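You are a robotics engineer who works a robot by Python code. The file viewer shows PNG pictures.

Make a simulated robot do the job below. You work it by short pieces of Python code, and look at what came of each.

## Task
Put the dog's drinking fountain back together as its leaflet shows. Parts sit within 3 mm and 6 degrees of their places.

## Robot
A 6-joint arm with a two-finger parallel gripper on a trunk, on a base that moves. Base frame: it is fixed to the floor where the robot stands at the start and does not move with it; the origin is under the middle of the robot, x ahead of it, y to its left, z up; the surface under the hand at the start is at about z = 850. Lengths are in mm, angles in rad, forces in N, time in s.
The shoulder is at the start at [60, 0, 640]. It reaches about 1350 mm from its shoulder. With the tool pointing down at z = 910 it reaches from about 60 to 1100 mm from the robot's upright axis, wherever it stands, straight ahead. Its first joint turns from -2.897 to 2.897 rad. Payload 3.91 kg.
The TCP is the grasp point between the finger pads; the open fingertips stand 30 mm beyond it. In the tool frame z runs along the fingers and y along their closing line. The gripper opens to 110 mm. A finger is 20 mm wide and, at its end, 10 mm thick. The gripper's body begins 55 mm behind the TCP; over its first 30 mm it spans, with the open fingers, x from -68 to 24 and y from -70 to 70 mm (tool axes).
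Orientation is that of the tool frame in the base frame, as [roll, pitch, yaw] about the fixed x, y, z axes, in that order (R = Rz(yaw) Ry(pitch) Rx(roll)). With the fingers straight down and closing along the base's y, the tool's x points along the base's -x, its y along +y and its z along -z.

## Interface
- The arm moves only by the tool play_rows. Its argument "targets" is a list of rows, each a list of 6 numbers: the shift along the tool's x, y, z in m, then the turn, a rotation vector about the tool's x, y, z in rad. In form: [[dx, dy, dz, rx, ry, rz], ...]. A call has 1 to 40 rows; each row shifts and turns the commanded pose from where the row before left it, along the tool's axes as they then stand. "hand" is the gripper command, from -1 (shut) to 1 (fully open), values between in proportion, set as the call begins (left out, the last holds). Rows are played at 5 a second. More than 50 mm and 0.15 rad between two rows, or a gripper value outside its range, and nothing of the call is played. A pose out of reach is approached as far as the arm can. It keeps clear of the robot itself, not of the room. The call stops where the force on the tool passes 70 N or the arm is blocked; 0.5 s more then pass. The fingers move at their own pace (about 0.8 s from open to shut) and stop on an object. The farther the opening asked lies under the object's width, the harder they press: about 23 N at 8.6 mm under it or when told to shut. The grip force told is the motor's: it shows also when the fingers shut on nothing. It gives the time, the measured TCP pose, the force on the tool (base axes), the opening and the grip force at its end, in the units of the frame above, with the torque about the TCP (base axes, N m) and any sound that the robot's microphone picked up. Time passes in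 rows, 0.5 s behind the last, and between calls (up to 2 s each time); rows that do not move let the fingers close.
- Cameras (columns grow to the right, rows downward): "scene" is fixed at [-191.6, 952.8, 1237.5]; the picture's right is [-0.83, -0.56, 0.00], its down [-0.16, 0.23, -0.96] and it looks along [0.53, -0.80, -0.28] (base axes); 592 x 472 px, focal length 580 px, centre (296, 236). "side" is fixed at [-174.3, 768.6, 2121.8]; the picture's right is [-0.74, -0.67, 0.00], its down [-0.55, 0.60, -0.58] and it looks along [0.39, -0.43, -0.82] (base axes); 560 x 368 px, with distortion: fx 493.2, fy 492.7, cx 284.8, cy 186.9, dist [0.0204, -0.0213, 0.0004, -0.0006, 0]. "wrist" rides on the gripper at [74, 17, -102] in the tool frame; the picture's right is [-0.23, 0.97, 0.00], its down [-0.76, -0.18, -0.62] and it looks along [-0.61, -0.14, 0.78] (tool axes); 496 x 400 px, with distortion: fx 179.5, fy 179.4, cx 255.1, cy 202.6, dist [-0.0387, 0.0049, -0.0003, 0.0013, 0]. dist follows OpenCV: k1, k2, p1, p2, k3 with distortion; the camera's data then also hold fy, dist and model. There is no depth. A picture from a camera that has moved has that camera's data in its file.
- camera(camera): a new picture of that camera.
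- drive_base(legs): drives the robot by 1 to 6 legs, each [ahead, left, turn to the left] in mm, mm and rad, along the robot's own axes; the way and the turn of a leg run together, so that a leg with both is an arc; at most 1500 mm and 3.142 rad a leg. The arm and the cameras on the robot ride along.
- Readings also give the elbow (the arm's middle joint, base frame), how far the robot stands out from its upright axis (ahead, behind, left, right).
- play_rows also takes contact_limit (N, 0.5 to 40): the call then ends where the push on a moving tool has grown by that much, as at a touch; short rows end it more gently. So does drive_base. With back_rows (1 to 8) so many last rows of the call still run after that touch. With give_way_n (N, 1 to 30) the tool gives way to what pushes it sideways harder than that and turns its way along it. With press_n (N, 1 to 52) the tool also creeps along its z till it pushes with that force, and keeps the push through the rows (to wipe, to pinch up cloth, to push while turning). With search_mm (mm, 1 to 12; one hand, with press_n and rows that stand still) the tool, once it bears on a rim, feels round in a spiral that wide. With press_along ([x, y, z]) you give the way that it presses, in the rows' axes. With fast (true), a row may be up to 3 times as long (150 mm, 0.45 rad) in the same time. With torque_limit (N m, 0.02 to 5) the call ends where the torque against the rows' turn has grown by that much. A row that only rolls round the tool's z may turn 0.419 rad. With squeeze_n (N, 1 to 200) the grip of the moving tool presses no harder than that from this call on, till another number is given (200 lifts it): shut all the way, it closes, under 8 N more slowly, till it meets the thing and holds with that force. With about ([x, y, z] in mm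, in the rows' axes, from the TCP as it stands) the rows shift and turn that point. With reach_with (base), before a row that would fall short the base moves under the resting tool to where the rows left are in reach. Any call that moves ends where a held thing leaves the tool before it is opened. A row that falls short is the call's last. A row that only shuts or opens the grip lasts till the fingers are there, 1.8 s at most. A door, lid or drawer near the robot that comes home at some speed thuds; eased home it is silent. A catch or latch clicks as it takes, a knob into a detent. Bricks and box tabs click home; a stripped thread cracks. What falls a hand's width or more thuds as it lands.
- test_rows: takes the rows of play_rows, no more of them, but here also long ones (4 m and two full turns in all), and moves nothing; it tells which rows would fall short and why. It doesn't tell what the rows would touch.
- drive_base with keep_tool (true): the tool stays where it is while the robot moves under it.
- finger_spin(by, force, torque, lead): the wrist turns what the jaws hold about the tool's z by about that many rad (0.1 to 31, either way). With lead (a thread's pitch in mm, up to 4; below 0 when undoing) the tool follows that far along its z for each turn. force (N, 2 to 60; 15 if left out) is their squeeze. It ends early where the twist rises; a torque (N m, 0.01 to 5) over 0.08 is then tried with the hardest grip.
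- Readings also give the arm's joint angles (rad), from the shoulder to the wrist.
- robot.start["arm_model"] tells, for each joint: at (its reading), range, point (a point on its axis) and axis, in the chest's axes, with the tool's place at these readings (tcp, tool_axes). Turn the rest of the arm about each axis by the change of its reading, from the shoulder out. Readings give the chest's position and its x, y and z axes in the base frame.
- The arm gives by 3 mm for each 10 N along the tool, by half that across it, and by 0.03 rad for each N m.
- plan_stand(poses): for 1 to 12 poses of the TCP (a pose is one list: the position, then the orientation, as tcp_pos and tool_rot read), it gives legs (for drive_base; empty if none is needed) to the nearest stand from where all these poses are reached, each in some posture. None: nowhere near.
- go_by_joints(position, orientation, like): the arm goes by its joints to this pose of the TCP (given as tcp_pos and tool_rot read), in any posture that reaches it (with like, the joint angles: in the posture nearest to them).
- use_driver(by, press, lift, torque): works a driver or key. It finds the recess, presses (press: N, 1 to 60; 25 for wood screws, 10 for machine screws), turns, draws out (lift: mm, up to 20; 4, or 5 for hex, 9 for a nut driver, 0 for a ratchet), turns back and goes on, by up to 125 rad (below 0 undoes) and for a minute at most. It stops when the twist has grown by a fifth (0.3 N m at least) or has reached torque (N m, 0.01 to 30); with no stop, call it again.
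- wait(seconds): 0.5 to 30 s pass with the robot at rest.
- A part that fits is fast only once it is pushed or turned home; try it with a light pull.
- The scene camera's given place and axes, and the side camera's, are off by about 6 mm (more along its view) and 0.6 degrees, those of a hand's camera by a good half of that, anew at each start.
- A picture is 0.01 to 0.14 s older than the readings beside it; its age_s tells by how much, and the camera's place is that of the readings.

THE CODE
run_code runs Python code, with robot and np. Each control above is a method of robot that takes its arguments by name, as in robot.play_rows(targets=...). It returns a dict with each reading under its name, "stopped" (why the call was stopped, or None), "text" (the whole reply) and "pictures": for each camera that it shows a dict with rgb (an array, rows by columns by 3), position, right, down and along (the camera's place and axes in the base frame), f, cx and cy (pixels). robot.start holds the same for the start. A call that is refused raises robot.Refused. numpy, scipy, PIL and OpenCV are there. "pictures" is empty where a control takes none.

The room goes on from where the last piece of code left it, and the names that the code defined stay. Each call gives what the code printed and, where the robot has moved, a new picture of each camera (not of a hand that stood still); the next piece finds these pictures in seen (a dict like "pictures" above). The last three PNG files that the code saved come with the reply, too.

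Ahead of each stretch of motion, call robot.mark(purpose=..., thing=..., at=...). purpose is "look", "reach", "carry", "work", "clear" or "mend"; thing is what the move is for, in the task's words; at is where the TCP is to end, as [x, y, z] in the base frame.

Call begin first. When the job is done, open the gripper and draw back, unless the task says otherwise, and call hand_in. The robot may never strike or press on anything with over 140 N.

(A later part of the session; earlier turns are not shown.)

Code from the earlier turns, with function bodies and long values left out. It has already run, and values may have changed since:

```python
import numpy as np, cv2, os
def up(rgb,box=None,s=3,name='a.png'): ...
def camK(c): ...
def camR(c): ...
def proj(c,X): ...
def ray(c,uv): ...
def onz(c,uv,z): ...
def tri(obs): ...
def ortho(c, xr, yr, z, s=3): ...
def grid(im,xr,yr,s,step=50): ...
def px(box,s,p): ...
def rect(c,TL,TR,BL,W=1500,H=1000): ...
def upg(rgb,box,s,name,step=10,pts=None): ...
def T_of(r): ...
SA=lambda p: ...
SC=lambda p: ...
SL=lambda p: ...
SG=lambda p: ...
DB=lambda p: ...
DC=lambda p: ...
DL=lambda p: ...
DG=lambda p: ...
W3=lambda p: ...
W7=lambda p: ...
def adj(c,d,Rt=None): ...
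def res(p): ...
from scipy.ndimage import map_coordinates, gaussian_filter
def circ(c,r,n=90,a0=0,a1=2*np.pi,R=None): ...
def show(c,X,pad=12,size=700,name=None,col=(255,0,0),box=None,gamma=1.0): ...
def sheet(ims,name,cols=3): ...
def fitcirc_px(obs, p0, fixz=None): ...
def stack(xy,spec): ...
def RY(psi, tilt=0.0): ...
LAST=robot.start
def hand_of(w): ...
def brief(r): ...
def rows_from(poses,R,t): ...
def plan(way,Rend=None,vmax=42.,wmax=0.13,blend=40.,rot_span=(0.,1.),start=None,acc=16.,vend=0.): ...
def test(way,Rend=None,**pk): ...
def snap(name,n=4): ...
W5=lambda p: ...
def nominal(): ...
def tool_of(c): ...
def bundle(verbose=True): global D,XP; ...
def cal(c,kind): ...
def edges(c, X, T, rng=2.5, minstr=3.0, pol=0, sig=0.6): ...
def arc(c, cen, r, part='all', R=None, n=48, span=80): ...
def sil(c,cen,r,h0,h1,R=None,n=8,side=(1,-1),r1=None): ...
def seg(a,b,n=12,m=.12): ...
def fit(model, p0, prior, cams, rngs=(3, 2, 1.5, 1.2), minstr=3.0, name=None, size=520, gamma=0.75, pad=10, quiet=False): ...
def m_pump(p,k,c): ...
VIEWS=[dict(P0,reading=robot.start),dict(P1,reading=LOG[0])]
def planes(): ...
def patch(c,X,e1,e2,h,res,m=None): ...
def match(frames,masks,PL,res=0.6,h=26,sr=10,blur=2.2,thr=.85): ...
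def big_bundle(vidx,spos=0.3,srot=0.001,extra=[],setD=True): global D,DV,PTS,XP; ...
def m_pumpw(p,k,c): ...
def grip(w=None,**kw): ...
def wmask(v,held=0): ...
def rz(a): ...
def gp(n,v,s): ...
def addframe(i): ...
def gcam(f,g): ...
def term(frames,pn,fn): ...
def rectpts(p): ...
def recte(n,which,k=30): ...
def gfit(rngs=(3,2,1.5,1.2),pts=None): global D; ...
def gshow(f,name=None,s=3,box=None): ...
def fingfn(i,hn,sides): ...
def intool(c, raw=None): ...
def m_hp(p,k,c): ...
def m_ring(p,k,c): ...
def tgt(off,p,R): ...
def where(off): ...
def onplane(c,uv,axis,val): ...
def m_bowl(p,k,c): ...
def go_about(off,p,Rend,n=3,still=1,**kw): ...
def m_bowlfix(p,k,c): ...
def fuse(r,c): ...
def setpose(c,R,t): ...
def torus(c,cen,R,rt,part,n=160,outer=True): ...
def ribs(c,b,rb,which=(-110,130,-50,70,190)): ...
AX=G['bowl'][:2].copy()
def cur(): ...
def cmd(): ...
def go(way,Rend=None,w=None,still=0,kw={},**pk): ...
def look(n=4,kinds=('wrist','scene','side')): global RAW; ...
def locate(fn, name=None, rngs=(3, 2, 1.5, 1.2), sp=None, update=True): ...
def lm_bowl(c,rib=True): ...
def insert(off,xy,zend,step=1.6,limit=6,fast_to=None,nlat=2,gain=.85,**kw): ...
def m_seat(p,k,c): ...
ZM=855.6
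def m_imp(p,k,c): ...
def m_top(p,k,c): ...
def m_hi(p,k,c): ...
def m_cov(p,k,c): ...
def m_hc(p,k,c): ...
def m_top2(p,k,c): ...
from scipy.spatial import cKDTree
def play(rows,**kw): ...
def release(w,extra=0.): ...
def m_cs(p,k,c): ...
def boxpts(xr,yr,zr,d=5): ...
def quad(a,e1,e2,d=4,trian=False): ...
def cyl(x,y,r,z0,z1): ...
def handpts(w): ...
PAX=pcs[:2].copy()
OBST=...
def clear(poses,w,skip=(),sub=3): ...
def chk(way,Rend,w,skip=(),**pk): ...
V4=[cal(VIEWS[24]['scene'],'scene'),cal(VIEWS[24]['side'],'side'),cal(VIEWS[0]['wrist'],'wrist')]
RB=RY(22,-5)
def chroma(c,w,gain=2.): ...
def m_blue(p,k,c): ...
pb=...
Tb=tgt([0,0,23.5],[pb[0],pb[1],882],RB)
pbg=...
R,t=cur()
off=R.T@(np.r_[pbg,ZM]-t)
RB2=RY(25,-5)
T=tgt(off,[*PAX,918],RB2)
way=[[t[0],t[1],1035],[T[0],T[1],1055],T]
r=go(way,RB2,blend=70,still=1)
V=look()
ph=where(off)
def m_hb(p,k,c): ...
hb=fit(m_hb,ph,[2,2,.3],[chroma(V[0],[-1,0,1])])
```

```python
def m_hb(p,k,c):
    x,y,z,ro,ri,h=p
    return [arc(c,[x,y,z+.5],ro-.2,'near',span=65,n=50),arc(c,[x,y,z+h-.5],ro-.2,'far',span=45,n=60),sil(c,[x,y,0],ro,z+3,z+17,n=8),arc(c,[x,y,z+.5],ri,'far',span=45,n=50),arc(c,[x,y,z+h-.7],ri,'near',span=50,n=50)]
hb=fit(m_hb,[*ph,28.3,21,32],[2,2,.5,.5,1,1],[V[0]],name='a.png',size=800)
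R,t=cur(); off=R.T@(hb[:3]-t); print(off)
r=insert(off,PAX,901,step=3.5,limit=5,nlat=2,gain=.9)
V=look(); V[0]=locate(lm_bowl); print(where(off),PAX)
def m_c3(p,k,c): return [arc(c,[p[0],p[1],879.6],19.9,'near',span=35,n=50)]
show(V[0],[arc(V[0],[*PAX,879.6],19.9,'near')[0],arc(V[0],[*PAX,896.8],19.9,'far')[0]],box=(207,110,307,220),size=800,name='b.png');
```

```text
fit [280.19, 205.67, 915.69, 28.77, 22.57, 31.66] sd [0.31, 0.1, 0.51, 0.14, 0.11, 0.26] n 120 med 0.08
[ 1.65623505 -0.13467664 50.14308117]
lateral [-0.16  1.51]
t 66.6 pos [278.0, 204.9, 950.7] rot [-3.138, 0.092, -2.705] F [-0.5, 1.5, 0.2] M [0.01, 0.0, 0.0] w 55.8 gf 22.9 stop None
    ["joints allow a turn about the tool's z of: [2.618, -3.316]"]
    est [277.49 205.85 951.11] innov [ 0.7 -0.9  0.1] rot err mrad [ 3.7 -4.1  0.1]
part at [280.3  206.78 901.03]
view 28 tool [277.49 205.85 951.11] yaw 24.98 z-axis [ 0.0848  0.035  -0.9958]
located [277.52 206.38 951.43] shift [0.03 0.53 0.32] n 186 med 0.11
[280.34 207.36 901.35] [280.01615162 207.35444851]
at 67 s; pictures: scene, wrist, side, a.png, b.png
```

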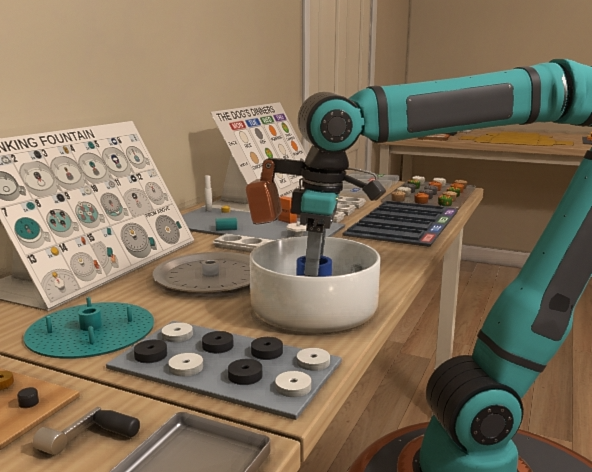

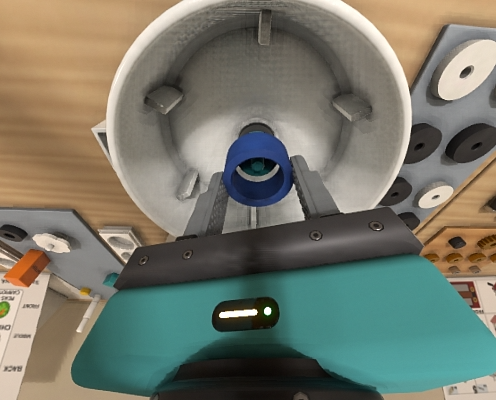

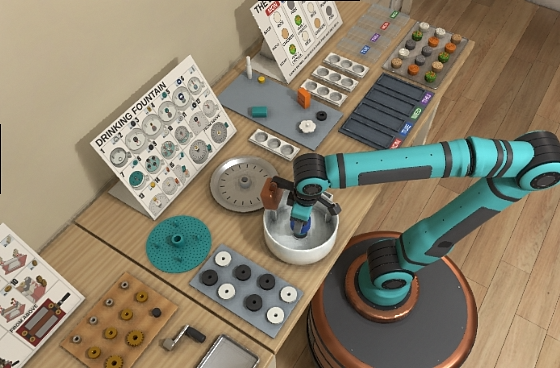

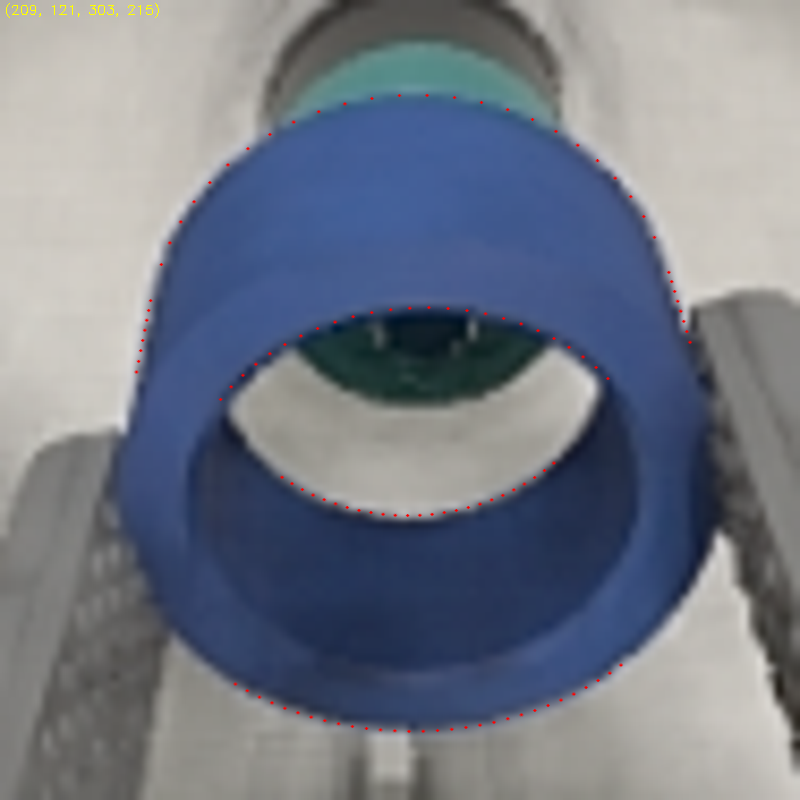

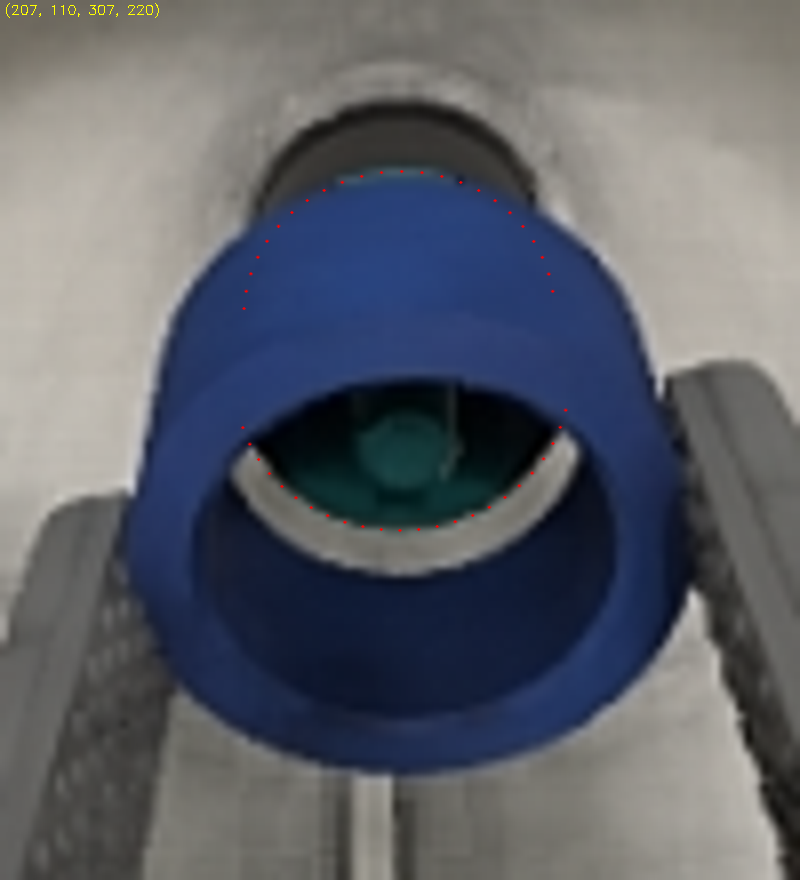

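```python
r=insert(off,AX,855,step=1.4,limit=6,nlat=2,gain=.8,fast_to=866)
V=look(); V[0]=locate(lm_bowl,rngs=(4,3,2,1.2)); print(where(off))
a=show(V[0],[arc(V[0],[*PAX,896.8],19.9,'far')[0]],box=(207,115,307,220),size=700);b=upg(V[1]['rgb'],(225,160,395,300),5,None)
sheet([a,b],'a.png',2)
```

```text
lateral [-0.49  0.15]
t 69.9 pos [277.5, 206.4, 910.9] rot [-3.138, 0.092, -2.705] F [0.2, 0.4, -1.1] M [-0.04, 0.01, -0.02] w 55.8 gf 23.1 stop stopped in row 14: the force on the tool changed by as much as was asked; the commanded pose now lies on the row's line, as far along as the tool got
    ["joints allow a turn about the tool's z of: [2.618, -3.316]", "stopped in row 14: the force on the tool changed by as much as was asked; the commanded pose now lies on the row's line, as far along as the tool got"]
    est [277.4  206.5  910.95] innov [ 0.5 -0.   5.9] rot err mrad [ 3.8 -4.2 -0.9]
part at [280.22 207.43 860.86]
view 29 tool [277.4  206.5  910.95] yaw 25.03 z-axis [ 0.0849  0.0349 -0.9958]
located [277.33 206.09 910.98] shift [-0.07 -0.4   0.03] n 167 med 0.17
[280.13 207.03 860.89]
at 70 s; pictures: scene, wrist, side, a.png
```

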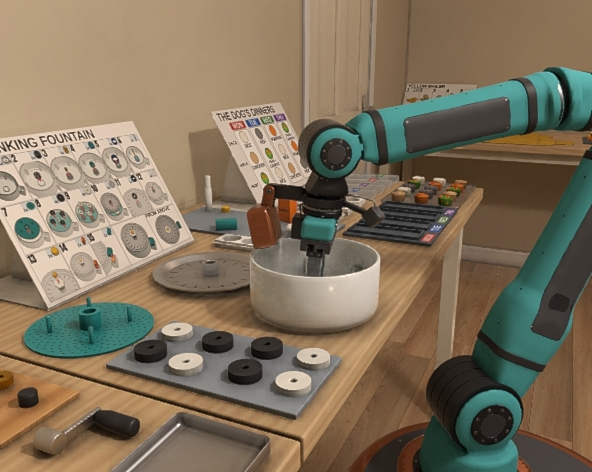

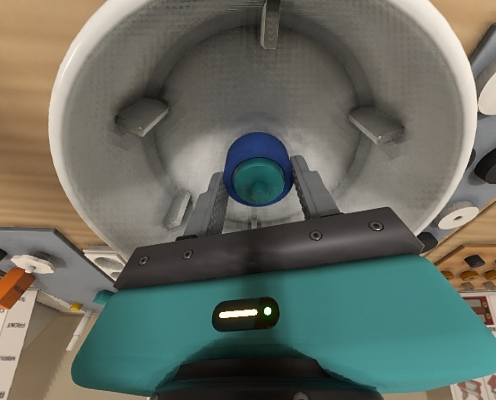

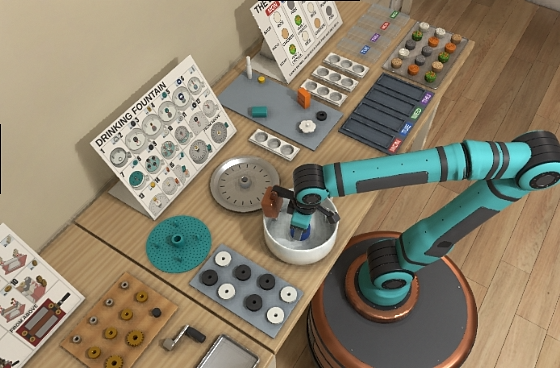

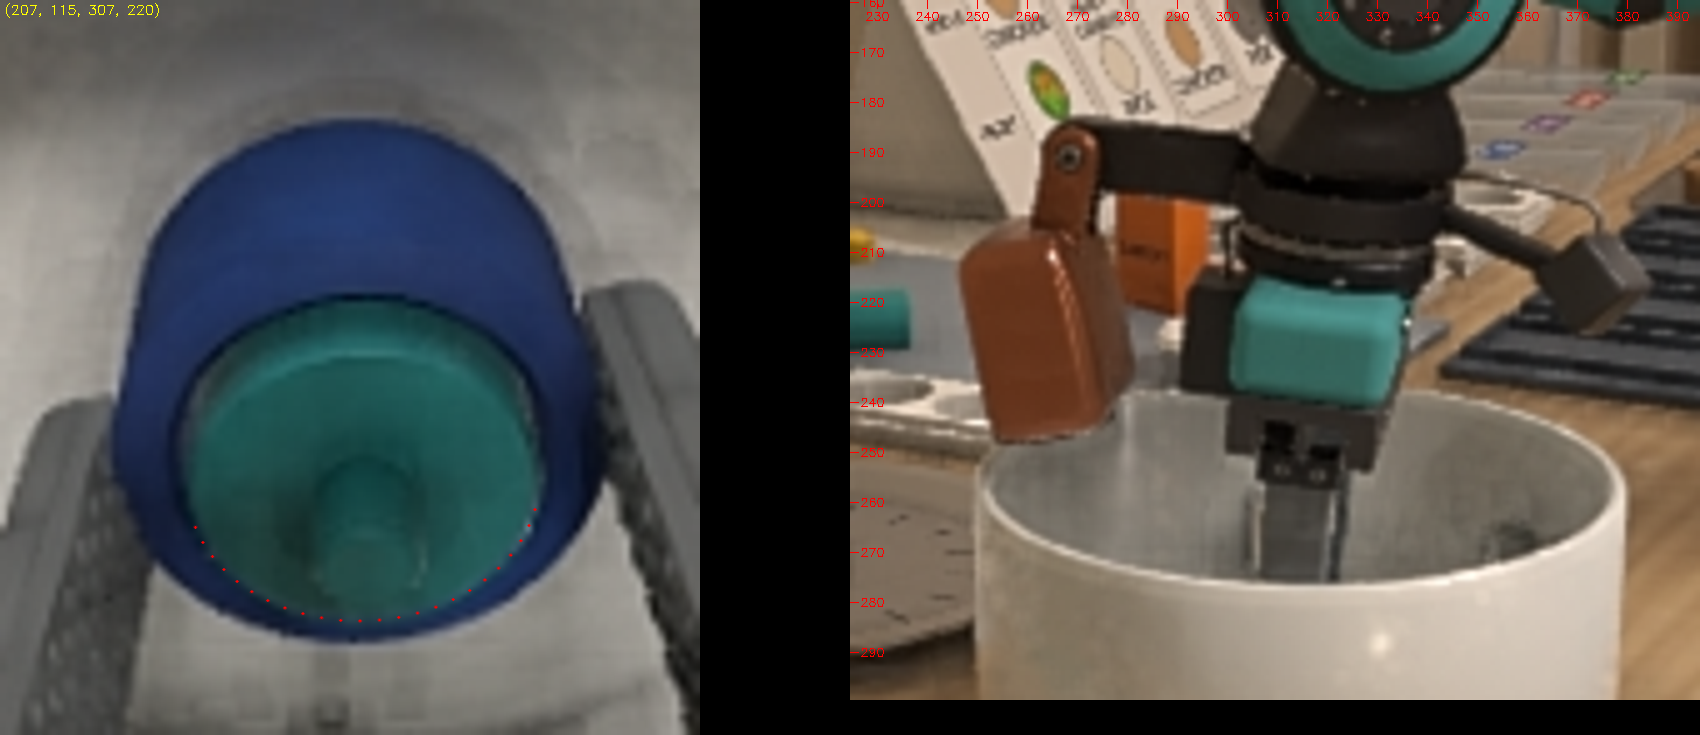

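```python
robot.mark(purpose='work',thing='press the foam sleeve home',at=[277.3,206,910])
RC,t=cmd()
r=play(rows_from([(RC,t+[0,0,-d]) for d in (1.5,3,4.2)],RC,t),contact_limit=14)
robot.mark(purpose='clear',thing='blue foam sleeve',at=[277.3,206,911])
r=release(68)
V=look(); V[0]=locate(lm_bowl,rngs=(4,3,2,1.2))
def m_sb(p,k,c):
    x,y,z=p; return [arc(c,[x,y,z+.5],28.55,'near',span=65,n=50),arc(c,[x,y,z+31.2],28.55,'far',span=75,n=60)]
sb=fit(m_sb,[*AX,861],[2,2,2],[V[0]],name='a.png',size=700)
def m_ris(p,k,c):
    x,y,r0,r1,r2,zs,zt=p
    out=[sil(c,[x,y,0],r1,885,zs-3,n=8),sil(c,[x,y,0],r2,zs+4,zt-6,n=8)]
    if k==0: out+=[sil(c,[x,y,0],r0,ZM+2,872,n=6),arc(c,[x,y,ZM],r0,'near',span=70,n=20),arc(c,[x,y,zs],r2,'near',span=60,n=16)]
    else: out+=[arc(c,[x,y,zt],r2-.5,'far',span=60,n=10)]
    return out
VR=[cal(VIEWS[25]['wrist'],'wrist'),cal(VIEWS[0]['wrist'],'wrist'),V[1],V[2]]
X,e=tri([(VR[0],px((100,110),8,(250,1112))),(VR[1],W7((768,1420)))]); print(X,e)
pr=fit(m_ris,[X[0],X[1],7.5,8.5,6.5,918,954],[3,3,1,1,1,4,3],VR[:2],name='b.png',size=700)
```

```text
t 70.7 pos [277.5, 206.7, 910.6] rot [-3.14, 0.092, -2.705] F [1.5, -1.5, 9.4] M [0.05, 0.11, 0.02] w 55.8 gf 22.4 stop None
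    ["joints allow a turn about the tool's z of: [2.618, -3.316]"]
    est [277.38 206.34 908.18] innov [0.1 0.7 3.9] rot err mrad [ 1.3 -3.5 -0.9]
    loaded: z 910.67
t 71.5 pos [277.3, 205.7, 909.9] rot [-3.139, 0.091, -2.703] F [0.2, -0.1, -0.6] M [0.02, 0.0, -0.01] w 67.5 gf 0.0 stop None
    ["joints allow a turn about the tool's z of: [2.618, -3.316]"]
    est [277.13 206.24 909.76] innov [-0.3 -0.1 -4.3] rot err mrad [-0.2 -2.8 -1. ]
view 30 tool [277.13 206.24 909.76] yaw 25.06 z-axis [ 0.0825  0.0378 -0.9959]
located [276.97 206.11 909.84] shift [-0.16 -0.13  0.08] n 153 med 0.16
fit [279.93, 207.34, 860.65] sd [0.12, 0.08, 0.17] n 58 med 0.06
[ 844.88907458 -163.03540145  953.92791519] [array([ 1.1, -0. ]), array([-0.3,  0. ])]
fit [848.29, -164.28, 8.02, 8.19, 6.08, 915.48, 953.14] sd [0.41, 0.23, 0.15, 0.1, 0.1, 0.85, 0.7] n 96 med 0.13
at 71 s; pictures: scene, wrist, side, a.png, b.png
```

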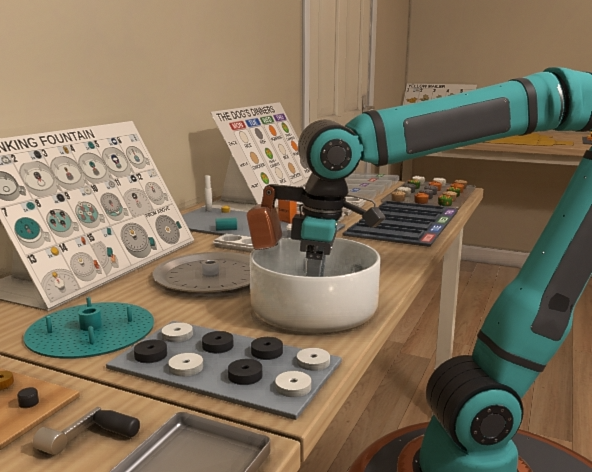

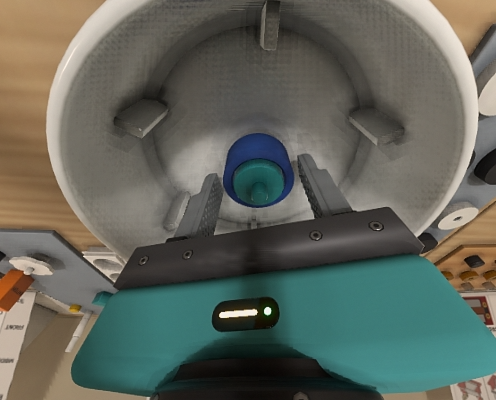

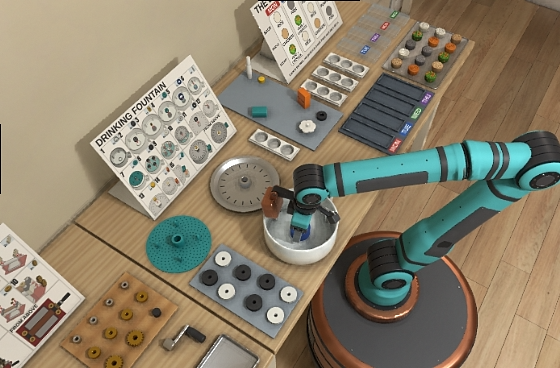

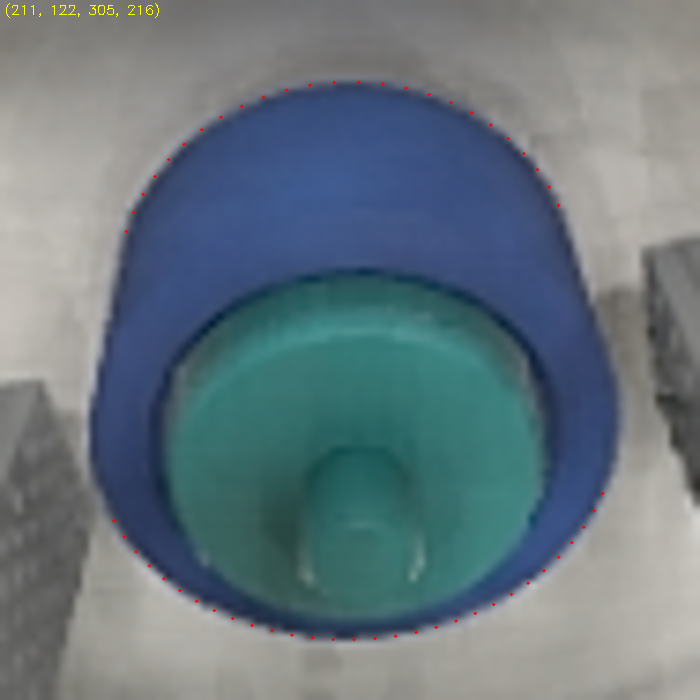

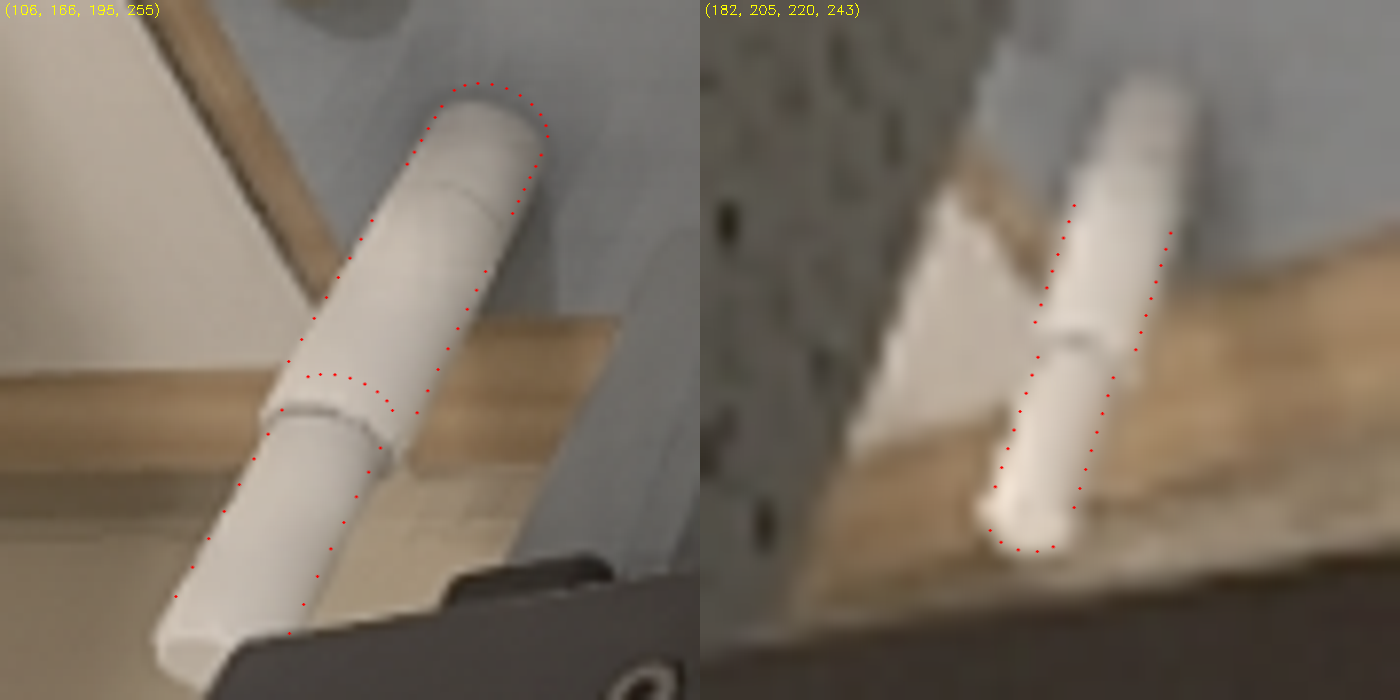

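```python
TR={k:cKDTree(v) for k,v in OBST.items()}
def minclear(R,t,w,skip=()):
    out={}
    for hn,Q in handpts(w).items():
        W=Q@R.T+t
        for k,T in TR.items():
            if k in skip: continue
            d=T.query(W,distance_upper_bound=80)[0].min()
            if d<out.get(k,(80,))[0]: out[k]=(round(float(d)),hn)
    return out
for psi in (20,35,50,65,80,95):
    for tl in (0,-15,-25,-35,15):
        R=RY(psi,tl); t=tgt([0,0,18],[849,-164,906],R); o=minclear(R,t,34,('riser',)); o2=minclear(R,t+[0,0,40],34,('riser',))
        print(psi,tl,min([v[0] for v in o.values()]+[v[0] for v in o2.values()]),o)
```

```text
20 0 1 {'dinner': (1, 'wrist'), 'wall': (1, 'housing')}
20 -15 1 {'dinner': (1, 'body'), 'wall': (1, 'housing')}
20 -25 1 {'dinner': (1, 'body'), 'wall': (13, 'housing')}
20 -35 1 {'dinner': (1, 'body'), 'wall': (28, 'housing'), 'battery': (63, 'cam')}
20 15 0 {'dinner': (8, 'wrist'), 'wall': (0, 'wrist')}
35 0 0 {'dinner': (1, 'wrist'), 'wall': (1, 'housing')}
35 -15 0 {'dinner': (1, 'wrist'), 'wall': (2, 'housing')}
35 -25 1 {'dinner': (1, 'body'), 'wall': (11, 'housing')}
35 -35 1 {'dinner': (1, 'body'), 'wall': (25, 'housing'), 'battery': (72, 'cam')}
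35 15 1 {'dinner': (18, 'wrist'), 'wall': (1, 'housing')}
50 0 1 {'dinner': (1, 'wrist'), 'wall': (1, 'housing')}
50 -15 0 {'dinner': (0, 'body'), 'wall': (4, 'housing')}
50 -25 1 {'dinner': (1, 'wrist'), 'wall': (15, 'housing')}
50 -35 1 {'dinner': (1, 'body'), 'wall': (27, 'housing')}
50 15 1 {'wall': (1, 'housing'), 'dinner': (13, 'cam')}
65 0 1 {'dinner': (1, 'cam'), 'wall': (1, 'housing')}
65 -15 0 {'dinner': (1, 'body'), 'wall': (14, 'housing')}
65 -25 0 {'dinner': (0, 'body'), 'wall': (23, 'housing')}
65 -35 0 {'dinner': (0, 'cam'), 'wall': (32, 'housing')}
65 15 1 {'wall': (1, 'wrist'), 'dinner': (1, 'cam')}
80 0 0 {'dinner': (0, 'cam'), 'wall': (13, 'body')}
80 -15 0 {'dinner': (0, 'cam'), 'wall': (20, 'body')}
80 -25 0 {'dinner': (0, 'cam'), 'wall': (24, 'body')}
80 -35 0 {'dinner': (0, 'wrist'), 'wall': (29, 'body')}
80 15 1 {'dinner': (1, 'cam'), 'wall': (3, 'wrist')}
95 0 0 {'dinner': (0, 'cam'), 'wall': (16, 'body')}
95 -15 1 {'dinner': (1, 'wrist'), 'wall': (18, 'body')}
95 -25 0 {'dinner': (0, 'cam'), 'wall': (18, 'body')}
95 -35 0 {'dinner': (0, 'body'), 'wall': (20, 'body')}
95 15 1 {'dinner': (1, 'cam'), 'wall': (13, 'body')}
at 71 s; pictures: none, as the robot has not moved
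```

```python
res_=[]
for psi in range(-90,200,15):
    for tl in (-55,-45,-35,-25,-15,15,25,35):
        R=RY(psi,tl); t=tgt([0,0,18],[849,-164,906],R); o=minclear(R,t,34,('riser','bowl')); o2=minclear(R,t+[0,0,30],34,('riser','bowl'))
        low=min((Q@R.T+t)[:,2].min() for Q in handpts(34).values())
        res_.append((min([v[0] for v in o.values()]+[v[0] for v in o2.values()]),psi,tl,round(low),o))
for x in sorted(res_,key=lambda x:-x[0])[:28]: print(x)
```

```text
(20, -45, -55, 884, {'dinner': (27, 'housing'), 'wall': (54, 'housing'), 'leaflet': (59, 'wrist')})
(20, -30, -55, 884, {'dinner': (26, 'body'), 'wall': (56, 'housing')})
(20, 105, 35, 890, {'dinner': (26, 'cam'), 'wall': (20, 'body'), 'leaflet': (35, 'wrist')})
(17, 120, 35, 890, {'dinner': (17, 'cam'), 'wall': (29, 'body'), 'leaflet': (62, 'wrist')})
(15, -60, -55, 884, {'dinner': (27, 'housing'), 'wall': (38, 'body'), 'leaflet': (15, 'wrist')})
(14, -30, -45, 890, {'dinner': (18, 'body'), 'wall': (41, 'housing')})
(11, -45, -45, 890, {'dinner': (19, 'housing'), 'wall': (42, 'housing'), 'leaflet': (70, 'cam')})
(10, 135, 35, 890, {'dinner': (10, 'cam'), 'wall': (43, 'body')})
(9, -60, -45, 890, {'dinner': (18, 'housing'), 'wall': (34, 'body'), 'leaflet': (37, 'wrist')})
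(8, 150, 35, 890, {'dinner': (9, 'body'), 'wall': (59, 'body')})
(6, -30, -35, 890, {'dinner': (9, 'body'), 'wall': (26, 'housing')})
(5, -15, -55, 884, {'dinner': (5, 'body'), 'wall': (60, 'housing'), 'battery': (61, 'wrist')})
(4, 90, 25, 891, {'dinner': (7, 'cam'), 'wall': (6, 'body'), 'leaflet': (67, 'wrist')})
(3, -30, -25, 891, {'dinner': (3, 'body'), 'wall': (14, 'housing')})
(2, -45, -35, 890, {'dinner': (7, 'housing'), 'wall': (31, 'housing'), 'leaflet': (79, 'cam')})
(2, -45, -25, 891, {'dinner': (11, 'housing'), 'wall': (22, 'housing')})
(2, -45, -15, 892, {'dinner': (6, 'body'), 'wall': (13, 'housing')})
(2, -15, -45, 890, {'dinner': (2, 'body'), 'wall': (42, 'housing'), 'battery': (69, 'cam')})
(2, 105, 25, 891, {'dinner': (2, 'cam'), 'wall': (19, 'body'), 'leaflet': (73, 'wrist')})
(2, 120, 25, 891, {'dinner': (2, 'cam'), 'wall': (25, 'body'), 'leaflet': (78, 'housing')})
(1, -90, -55, 884, {'dinner': (39, 'housing'), 'wall': (1, 'wrist'), 'leaflet': (1, 'wrist')})
(1, -90, -35, 890, {'dinner': (4, 'housing'), 'wall': (1, 'wrist'), 'leaflet': (28, 'wrist')})
(1, -90, -25, 891, {'dinner': (1, 'housing'), 'wall': (6, 'body'), 'leaflet': (67, 'wrist')})
(1, -90, -15, 892, {'dinner': (1, 'housing'), 'wall': (9, 'body')})
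(1, -75, -55, 884, {'dinner': (32, 'housing'), 'wall': (22, 'body'), 'leaflet': (1, 'wrist')})
(1, -75, -45, 890, {'dinner': (17, 'housing'), 'wall': (21, 'body'), 'leaflet': (1, 'wrist')})
(1, -75, -35, 890, {'dinner': (5, 'housing'), 'wall': (20, 'body'), 'leaflet': (35, 'wrist')})
(1, -75, -15, 892, {'dinner': (1, 'housing'), 'wall': (17, 'body')})
at 71 s; pictures: none, as the robot has not moved
```

```python
Q=intool(V[0])
print('rail',np.round(onplane(Q,[W3((340,862)),W3((1272,742)),W3((410,742)),W3((1165,620))],0,24)))
print('teal',np.round(onplane(Q,[W3((217,1135)),W3((1487,1040)),W3((355,872)),W3((1250,762))],0,26)))
def m_yc(p,k,c):
    x,y,r,zt=p
    return [arc(c,[x,y,ZM],r,'near',span=70,n=30),arc(c,[x,y,zt],r,'far',span=80,n=30),sil(c,[x,y,0],r,ZM+2,zt-2,n=4)]
pyc=fit(m_yc,[804,-179,11,869],[3,3,1,2],[chroma(cal(VIEWS[i]['wrist'],'wrist'),[.5,.5,-1]) for i in (25,26,1)],name='a.png')
print('dinner corner',[np.round(onz(cal(VIEWS[i]['wrist'],'wrist'),u,854)) for i,u in ((25,(52,46)),)])
upg(VIEWS[25]['wrist']['rgb'],(0,20,180,260),5,'b.png',20)
def handpts(w):
    hs=quad([-103,-30,-34],np.array([0,60,0]),np.array([-17,0,-64]),5); e=np.array([40,0,-11.])
    return {'fing':np.vstack([boxpts((-10,10),(w/2,w/2+10),(0,30),4),boxpts((-10,10),(w/2,w/2+15),(-55,0)),boxpts((-10,10),(-w/2-10,-w/2),(0,30),4),boxpts((-10,10),(-w/2-15,-w/2),(-55,0))]),
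     'body':np.vstack([boxpts((-26,26),(-62,62),(-105,-55)),cyl(0,0,38,-170,-105),boxpts((-48,-24),(-20,20),(-95,-55))]),
     'housing':np.vstack([hs+e*u for u in np.linspace(0,1,8)]+[boxpts((-100,-30),(-14,14),(-142,-100))]),
     'cam':boxpts((60,100),(-3,38),(-130,-86)),
     'wrist':cyl(0,0,60,-250,-165)}
for nm,pt_,sk in (('riser',[849,-164,908],('riser','bowl')),('riser high',[849,-164,938],('riser','bowl')),('cap',[pyc[0],pyc[1],866],('riser','bowl'))):
    res_=[]
    for psi in list(range(-60,-10,8))+list(range(90,160,10)):
        for tl in ((-60,-52,-45,-37,-30,-22) if psi<0 else (22,30,37,45)):
            R=RY(psi,tl); t=tgt([0,0,20],pt_,R); o=minclear(R,t,34,sk); o2=minclear(R,t+[0,0,12]-R[:,2]*40,34,sk)
            low=min((Q@R.T+t)[:,2].min() for k,Q in handpts(34).items() if k!='fing')
            res_.append((min([v[0] for v in o.values()]+[v[0] for v in o2.values()]),psi,tl,round(low),o))
    print(nm)
    for x in sorted(res_,key=lambda x:-x[0])[:14]: print('  ',x)
```

```text
rail [[ 24. -51. -75.]
 [ 24.  53. -74.]
 [ 24. -52. -56.]
 [ 24.  53. -56.]]
teal [[  26.  -44. -100.]
 [  26.   49.  -98.]
 [  26.  -45.  -77.]
 [  26.   48.  -77.]]
fit [806.33, -180.6, 11.7, 868.67] sd [0.15, 0.12, 0.11, 0.36] n 103 med 0.21
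dinner corner [array([[ 726., -235.,  854.]])]
riser
   (40, 120, 45, 873, {'dinner': (44, 'cam'), 'wall': (42, 'body'), 'leaflet': (40, 'wrist')})
   (37, 130, 45, 873, {'dinner': (37, 'cam'), 'wall': (52, 'body'), 'leaflet': (66, 'wrist')})
   (31, -44, -60, 874, {'dinner': (31, 'housing'), 'wall': (58, 'fing'), 'leaflet': (57, 'wrist')})
   (31, 140, 45, 873, {'dinner': (31, 'cam'), 'wall': (58, 'fing')})
   (30, -36, -60, 874, {'dinner': (30, 'housing'), 'wall': (59, 'fing')})
   (30, 110, 37, 889, {'dinner': (30, 'cam'), 'wall': (31, 'body'), 'leaflet': (39, 'wrist')})
   (29, -28, -60, 874, {'dinner': (29, 'housing'), 'wall': (60, 'fing'), 'battery': (78, 'wrist')})
   (28, -52, -60, 874, {'dinner': (33, 'housing'), 'wall': (57, 'fing'), 'leaflet': (32, 'wrist')})
   (25, -44, -52, 894, {'dinner': (25, 'housing'), 'wall': (51, 'housing'), 'leaflet': (68, 'cam')})
   (25, -36, -52, 894, {'dinner': (25, 'housing'), 'wall': (52, 'housing')})
   (25, -28, -52, 894, {'dinner': (25, 'housing'), 'wall': (53, 'housing')})
   (24, -60, -52, 894, {'dinner': (24, 'housing'), 'wall': (45, 'body'), 'leaflet': (24, 'wrist')})
   (24, -52, -52, 894, {'dinner': (24, 'housing'), 'wall': (51, 'housing'), 'leaflet': (47, 'wrist')})
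   (24, 120, 37, 889, {'dinner': (24, 'cam'), 'wall': (38, 'body'), 'leaflet': (60, 'wrist')})
riser high
   (45, 130, 45, 903, {'dinner': (45, 'cam'), 'wall': (52, 'body'), 'leaflet': (74, 'housing')})
   (40, 120, 45, 903, {'dinner': (50, 'cam'), 'wall': (42, 'body'), 'leaflet': (51, 'wrist')})
   (39, 140, 45, 903, {'dinner': (39, 'cam'), 'wall': (58, 'fing')})
   (32, -52, -60, 904, {'dinner': (32, 'housing'), 'wall': (57, 'fing'), 'leaflet': (44, 'wrist')})
   (31, 110, 37, 919, {'dinner': (33, 'cam'), 'wall': (31, 'body'), 'leaflet': (48, 'wrist')})
   (31, 150, 45, 903, {'dinner': (31, 'body'), 'wall': (59, 'fing')})
   (30, 120, 37, 919, {'dinner': (30, 'cam'), 'wall': (38, 'body'), 'leaflet': (67, 'housing')})
   (29, -44, -60, 904, {'dinner': (29, 'housing'), 'wall': (58, 'fing'), 'leaflet': (68, 'wrist')})
   (26, -36, -60, 904, {'dinner': (26, 'housing'), 'wall': (59, 'fing')})
   (26, 100, 37, 919, {'dinner': (34, 'cam'), 'wall': (26, 'body'), 'leaflet': (32, 'wrist')})
   (26, 130, 37, 919, {'dinner': (26, 'cam'), 'wall': (46, 'body'), 'leaflet': (76, 'housing')})
   (24, -28, -60, 904, {'dinner': (24, 'housing'), 'wall': (60, 'fing')})
   (24, 110, 45, 903, {'dinner': (53, 'cam'), 'wall': (33, 'body'), 'leaflet': (25, 'wrist')})
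   (22, -20, -60, 904, {'dinner': (22, 'housing'), 'wall': (62, 'fing'), 'battery': (79, 'cam')})
cap
   (42, 120, 45, 831, {'dinner': (42, 'cam'), 'battery': (80, 'body'), 'leaflet': (60, 'wrist')})
   (39, 130, 45, 831, {'dinner': (39, 'cam'), 'battery': (64, 'body')})
   (34, 140, 45, 831, {'dinner': (34, 'cam'), 'battery': (52, 'body')})
   (33, 110, 45, 831, {'dinner': (44, 'cam'), 'wall': (78, 'body'), 'leaflet': (33, 'wrist')})
   (27, -60, -60, 832, {'dinner': (27, 'housing'), 'leaflet': (27, 'wrist'), 'battery': (79, 'body')})
   (26, 150, 45, 831, {'dinner': (26, 'body'), 'battery': (47, 'housing')})
   (25, 100, 37, 847, {'dinner': (25, 'cam'), 'wall': (71, 'body'), 'leaflet': (42, 'wrist')})
   (24, 110, 37, 847, {'dinner': (24, 'cam'), 'wall': (76, 'body'), 'leaflet': (57, 'wrist')})
   (23, -52, -60, 832, {'dinner': (23, 'housing'), 'battery': (65, 'body'), 'leaflet': (52, 'wrist')})
   (22, 120, 37, 847, {'dinner': (22, 'cam'), 'leaflet': (77, 'housing')})
   (21, 90, 37, 847, {'dinner': (24, 'cam'), 'wall': (46, 'wrist'), 'leaflet': (37, 'wrist')})
   (20, -44, -60, 832, {'dinner': (20, 'housing'), 'battery': (49, 'body'), 'leaflet': (77, 'wrist')})
   (19, 130, 37, 847, {'dinner': (19, 'cam'), 'battery': (70, 'body')})
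   (16, -36, -60, 832, {'dinner': (16, 'housing'), 'battery': (36, 'body')})
at 71 s; pictures: a.png, b.png
```

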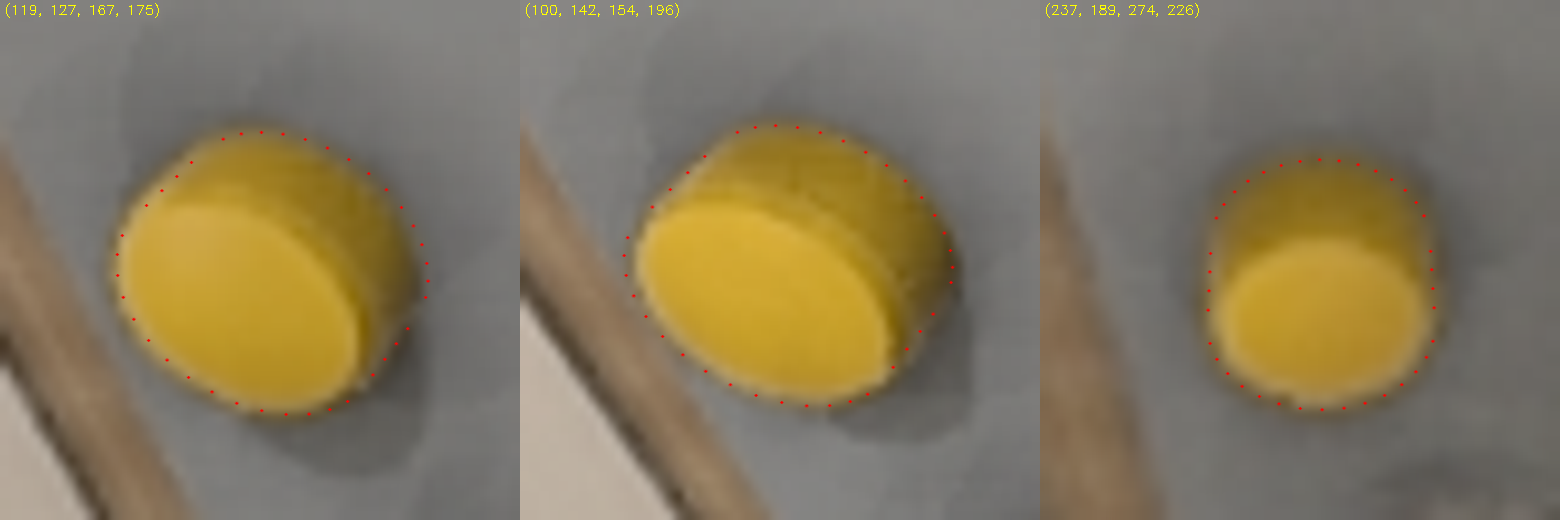

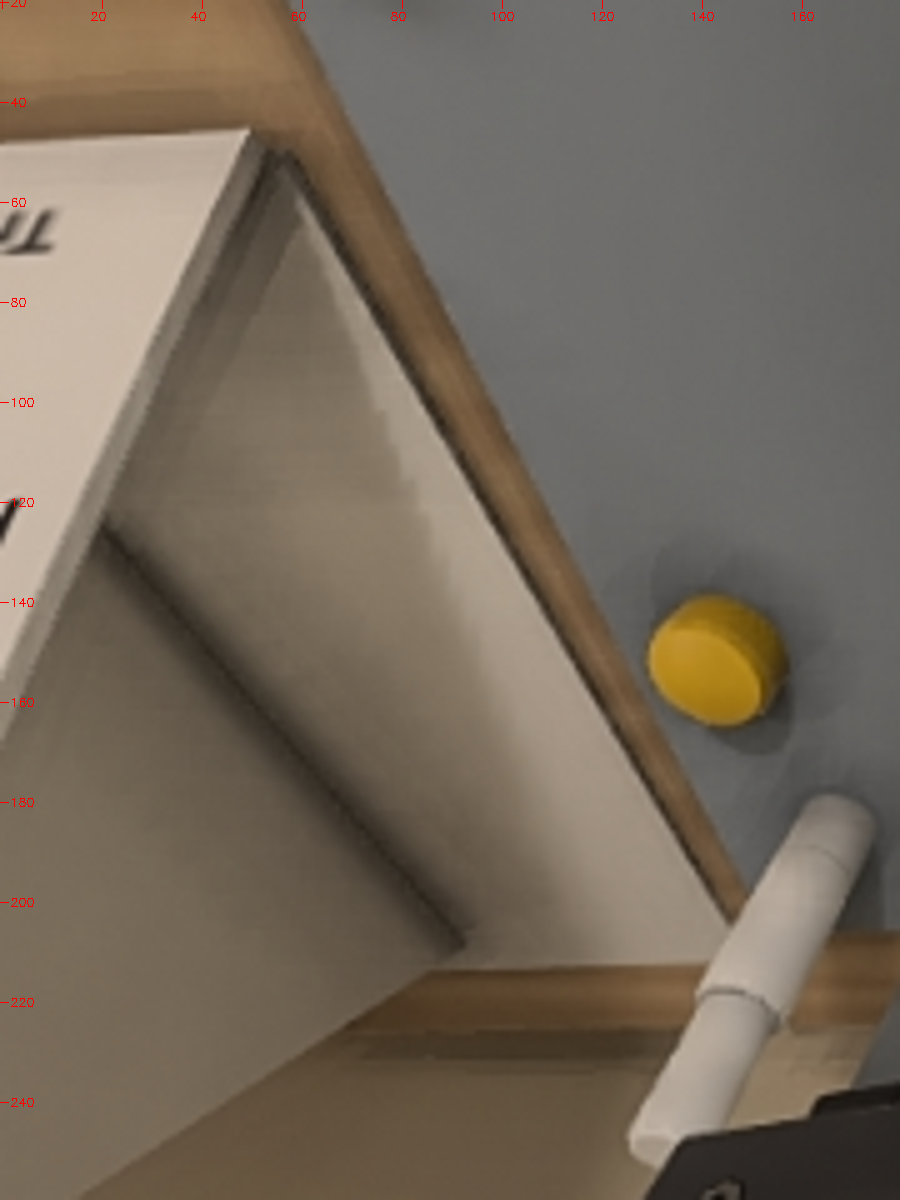

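```python
ii=np.arange(700)+.5; SPH=np.c_[np.sqrt(1-(1-2*ii/700)**2)*np.cos(2.39996*ii),np.sqrt(1-(1-2*ii/700)**2)*np.sin(2.39996*ii),1-2*ii/700]
import functools
@functools.lru_cache(None)
def handpts(w):
    hs=quad([-103,-30,-34],np.array([0,60,0]),np.array([-17,0,-64]),5); e=np.array([40,0,-11.])
    return {'fing':np.vstack([boxpts((-10,10),(w/2,w/2+10),(0,30),4),boxpts((-10,10),(w/2,w/2+15),(-55,0)),boxpts((-10,10),(-w/2-10,-w/2),(0,30),4),boxpts((-10,10),(-w/2-15,-w/2),(-55,0))]),
     'body':np.vstack([boxpts((-26,26),(-54,54),(-105,-55)),cyl(0,0,36,-170,-105),boxpts((-48,-24),(-20,20),(-95,-55))]),
     'housing':np.vstack([hs+e*u for u in np.linspace(0,1,8)]+[boxpts((-100,-30),(-14,14),(-142,-100))]),
     'cam':np.vstack([boxpts((60,100),(-3,38),(-130,-86)),boxpts((30,62),(0,22),(-135,-105))]),
     'wrist':SPH*57+[0,0,-205]}
for nm,pt_,sk in (('riser',[849,-164,908],('riser','bowl')),('riser high',[849,-164,938],('riser','bowl')),('cap',[pyc[0],pyc[1],866],('riser','bowl'))):
    print(nm)
    for tl in (-45,-40,-35,-30,-25,-20,-15,15,20,25,30):
        best=[]
        for psi in (range(-70,0,5) if tl<0 else range(30,170,10)):
            R=RY(psi,tl); t=tgt([0,0,20],pt_,R); o=minclear(R,t,30,sk); o2=minclear(R,t+[0,0,12]-R[:,2]*40,30,sk)
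            low=min((Q@R.T+t)[:,2].min() for k,Q in handpts(30).items() if k!='fing')
            best.append((min([v[0] for v in o.values()]+[v[0] for v in o2.values()]),psi,tl,round(low),o))
        print('  ',max(best,key=lambda x:x[0]))
```

```text
riser
   (20, -30, -45, 912, {'dinner': (20, 'housing'), 'wall': (42, 'housing')})
   (17, -20, -40, 925, {'dinner': (17, 'housing'), 'wall': (34, 'housing')})
   (14, -25, -35, 937, {'dinner': (15, 'housing'), 'wall': (27, 'housing')})
   (11, -15, -30, 950, {'dinner': (11, 'body'), 'wall': (19, 'housing')})
   (9, -15, -25, 962, {'dinner': (9, 'body'), 'wall': (11, 'housing')})
   (5, -20, -20, 970, {'dinner': (9, 'body'), 'wall': (5, 'housing')})
   (3, -25, -15, 974, {'dinner': (8, 'body'), 'wall': (3, 'housing')})
   (1, 50, 15, 934, {'dinner': (15, 'cam'), 'wall': (1, 'housing')})
   (2, 100, 20, 924, {'dinner': (2, 'cam'), 'wall': (31, 'wrist')})
   (7, 90, 25, 913, {'dinner': (7, 'cam'), 'wall': (15, 'wrist'), 'leaflet': (80, 'housing')})
   (16, 100, 30, 903, {'dinner': (16, 'cam'), 'wall': (32, 'wrist'), 'leaflet': (67, 'housing')})
riser high
   (17, -15, -45, 942, {'dinner': (17, 'housing'), 'wall': (43, 'housing')})
   (13, -20, -40, 955, {'dinner': (13, 'housing'), 'wall': (34, 'housing')})
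   (10, -15, -35, 967, {'dinner': (10, 'body'), 'wall': (26, 'housing')})
   (8, -15, -30, 980, {'dinner': (8, 'body'), 'wall': (19, 'housing')})
   (6, -20, -25, 992, {'dinner': (8, 'body'), 'wall': (12, 'housing')})
   (5, -20, -20, 1000, {'dinner': (6, 'body'), 'wall': (5, 'housing')})
   (3, -25, -15, 1004, {'dinner': (5, 'body'), 'wall': (3, 'housing')})
   (2, 80, 15, 964, {'dinner': (2, 'cam'), 'wall': (11, 'housing')})
   (2, 80, 20, 954, {'dinner': (5, 'cam'), 'wall': (6, 'wrist')})
   (5, 90, 25, 943, {'dinner': (5, 'cam'), 'wall': (15, 'wrist'), 'leaflet': (76, 'housing')})
   (17, 100, 30, 933, {'dinner': (17, 'cam'), 'wall': (32, 'wrist'), 'leaflet': (66, 'housing')})
cap
   (8, -10, -45, 870, {'dinner': (8, 'housing'), 'battery': (18, 'cam')})
   (4, -15, -40, 883, {'dinner': (4, 'housing'), 'battery': (32, 'cam'), 'wall': (80, 'housing')})
   (2, -45, -35, 895, {'dinner': (2, 'housing'), 'battery': (75, 'body'), 'wall': (77, 'housing')})
   (2, -5, -30, 908, {'dinner': (2, 'body'), 'wall': (65, 'housing'), 'battery': (20, 'cam')})
   (1, -70, -25, 920, {'dinner': (1, 'housing')})
   (1, -70, -20, 928, {'dinner': (1, 'housing'), 'wall': (79, 'body')})
   (1, -25, -15, 932, {'dinner': (1, 'body'), 'wall': (45, 'housing'), 'battery': (73, 'cam')})
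   (9, 60, 15, 892, {'dinner': (12, 'cam'), 'wall': (16, 'housing')})
   (8, 70, 20, 882, {'dinner': (8, 'cam'), 'wall': (31, 'housing')})
   (12, 70, 25, 871, {'dinner': (12, 'cam'), 'wall': (28, 'housing')})
   (11, 80, 30, 861, {'dinner': (11, 'cam'), 'wall': (38, 'wrist')})
at 71 s; pictures: none, as the robot has not moved
```

```python
for psi in (100,105,110):
    for tl in (32,35):
        R=RY(psi,tl); t=tgt([0,0,18],[849,-164,908],R); print(psi,tl,minclear(R,t,36,('bowl',)),minclear(R,t+[0,0,45],36,('bowl',)))
RR=RY(105,34); Tr=tgt([0,0,18],[849,-164,908],RR); pre=Tr-RR[:,2]*45+[0,0,22]
t=cur()[1]; print(Tr,pre)
way=[[t[0],t[1],1040],[690,-110,1070],pre+[-25,10,45],pre]
chk(way,RR,68,blend=70,rot_span=(.12,.8))
chk(way+[Tr],RR,36,blend=70,rot_span=(.12,.75),skip=('riser',))
```

```text
100 32 {'dinner': (20, 'cam'), 'wall': (32, 'wrist'), 'riser': (9, 'fing'), 'leaflet': (61, 'wrist')} {'dinner': (21, 'cam'), 'wall': (32, 'wrist'), 'riser': (9, 'fing'), 'leaflet': (64, 'housing')}
100 35 {'dinner': (28, 'cam'), 'wall': (32, 'wrist'), 'riser': (9, 'fing'), 'leaflet': (51, 'wrist')} {'dinner': (28, 'cam'), 'wall': (32, 'wrist'), 'riser': (9, 'fing'), 'leaflet': (58, 'wrist')}
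105 32 {'dinner': (18, 'cam'), 'wall': (35, 'body'), 'riser': (9, 'fing'), 'leaflet': (64, 'wrist')} {'dinner': (21, 'cam'), 'wall': (36, 'body'), 'riser': (9, 'fing'), 'leaflet': (64, 'housing')}
105 35 {'dinner': (26, 'cam'), 'wall': (36, 'body'), 'riser': (9, 'fing'), 'leaflet': (54, 'wrist')} {'dinner': (28, 'cam'), 'wall': (36, 'body'), 'riser': (9, 'fing'), 'leaflet': (60, 'housing')}
110 32 {'dinner': (16, 'cam'), 'wall': (37, 'body'), 'riser': (9, 'fing'), 'leaflet': (66, 'housing')} {'dinner': (21, 'cam'), 'wall': (38, 'body'), 'riser': (9, 'fing'), 'leaflet': (65, 'housing')}
110 35 {'dinner': (23, 'cam'), 'wall': (38, 'body'), 'riser': (9, 'fing'), 'leaflet': (59, 'wrist')} {'dinner': (28, 'cam'), 'wall': (38, 'body'), 'riser': (9, 'fing'), 'leaflet': (61, 'housing')}
[ 846.39486408 -154.27750039  922.92267631] [ 839.88202428 -129.97125136  982.22936707]
22 rows; every row is in reach {'bowl': (21, 'housing', [277, 206, 921]), 'leaflet': (30, 'housing', [808, -122, 1020]), 'riser': (28, 'fing', [840, -130, 982]), 'wall': (38, 'body', [840, -130, 982]), 'dinner': (52, 'cam', [840, -130, 982])}
23 rows; every row is in reach {'bowl': (21, 'housing', [277, 206, 921]), 'leaflet': (31, 'housing', [814, -123, 1016]), 'wall': (36, 'body', [846, -154, 923]), 'dinner': (23, 'cam', [846, -154, 923])}
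at 71 s; pictures: scene, wrist, side
```

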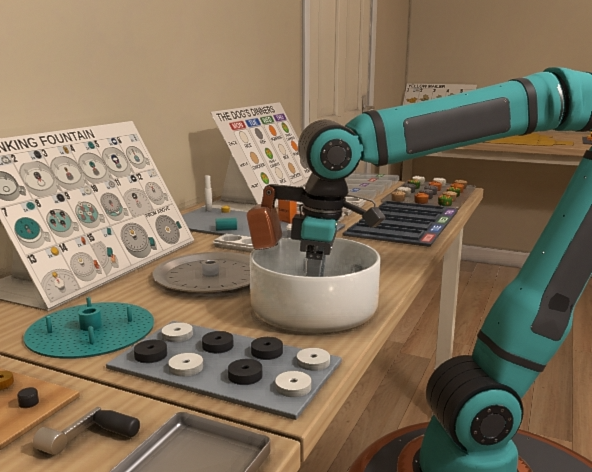

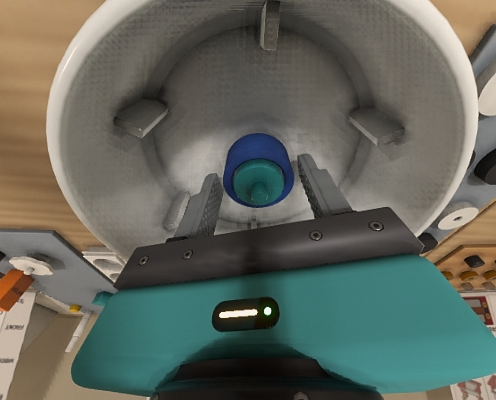

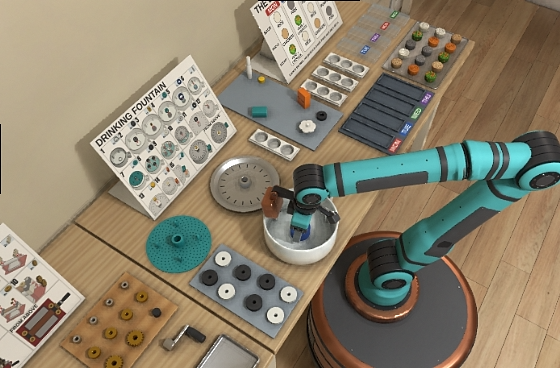

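```python
robot.mark(purpose='reach',thing='white riser tube',at=[846.4,-154.3,923])
r=go(way,RR,blend=70,rot_span=(.12,.8),still=1)
V=look(); print(LAST['joint angles'])
def m_r2(p,k,c):
    x,y,zt=p; return [arc(c,[x,y,zt],6.1,n=24),arc(c,[x,y,920],8.2,'near',n=24),arc(c,[x,y,ZM],7.8,'near',n=24)]
show(V[0],[e[0] for e in m_r2([849,-164,954],0,V[0])],pad=30,size=900,name='a.png');
```

```text
t 76.5 pos [840.6, -128.0, 985.7] rot [-3.14, -0.599, -1.307] F [0.0, -0.5, -0.2] M [-0.04, -0.03, 0.03] w 67.5 gf 0.0 stop None
    ["joints allow a turn about the tool's z of: [4.712, -1.222]", 'the upper arm leant on something, up to 24 N']
    est [ 838.92 -128.72  985.  ] innov [-1.   1.3  2.8] rot err mrad [ 2.   5.4 -1.2]
view 31 tool [ 838.92 -128.72  985.  ] yaw 105.12 z-axis [ 0.1478 -0.5439 -0.826 ]
[0.023, 0.264, 0.0, 1.47, -0.602, 1.272, -1.714]
at 76 s; pictures: scene, wrist, side, a.png
```

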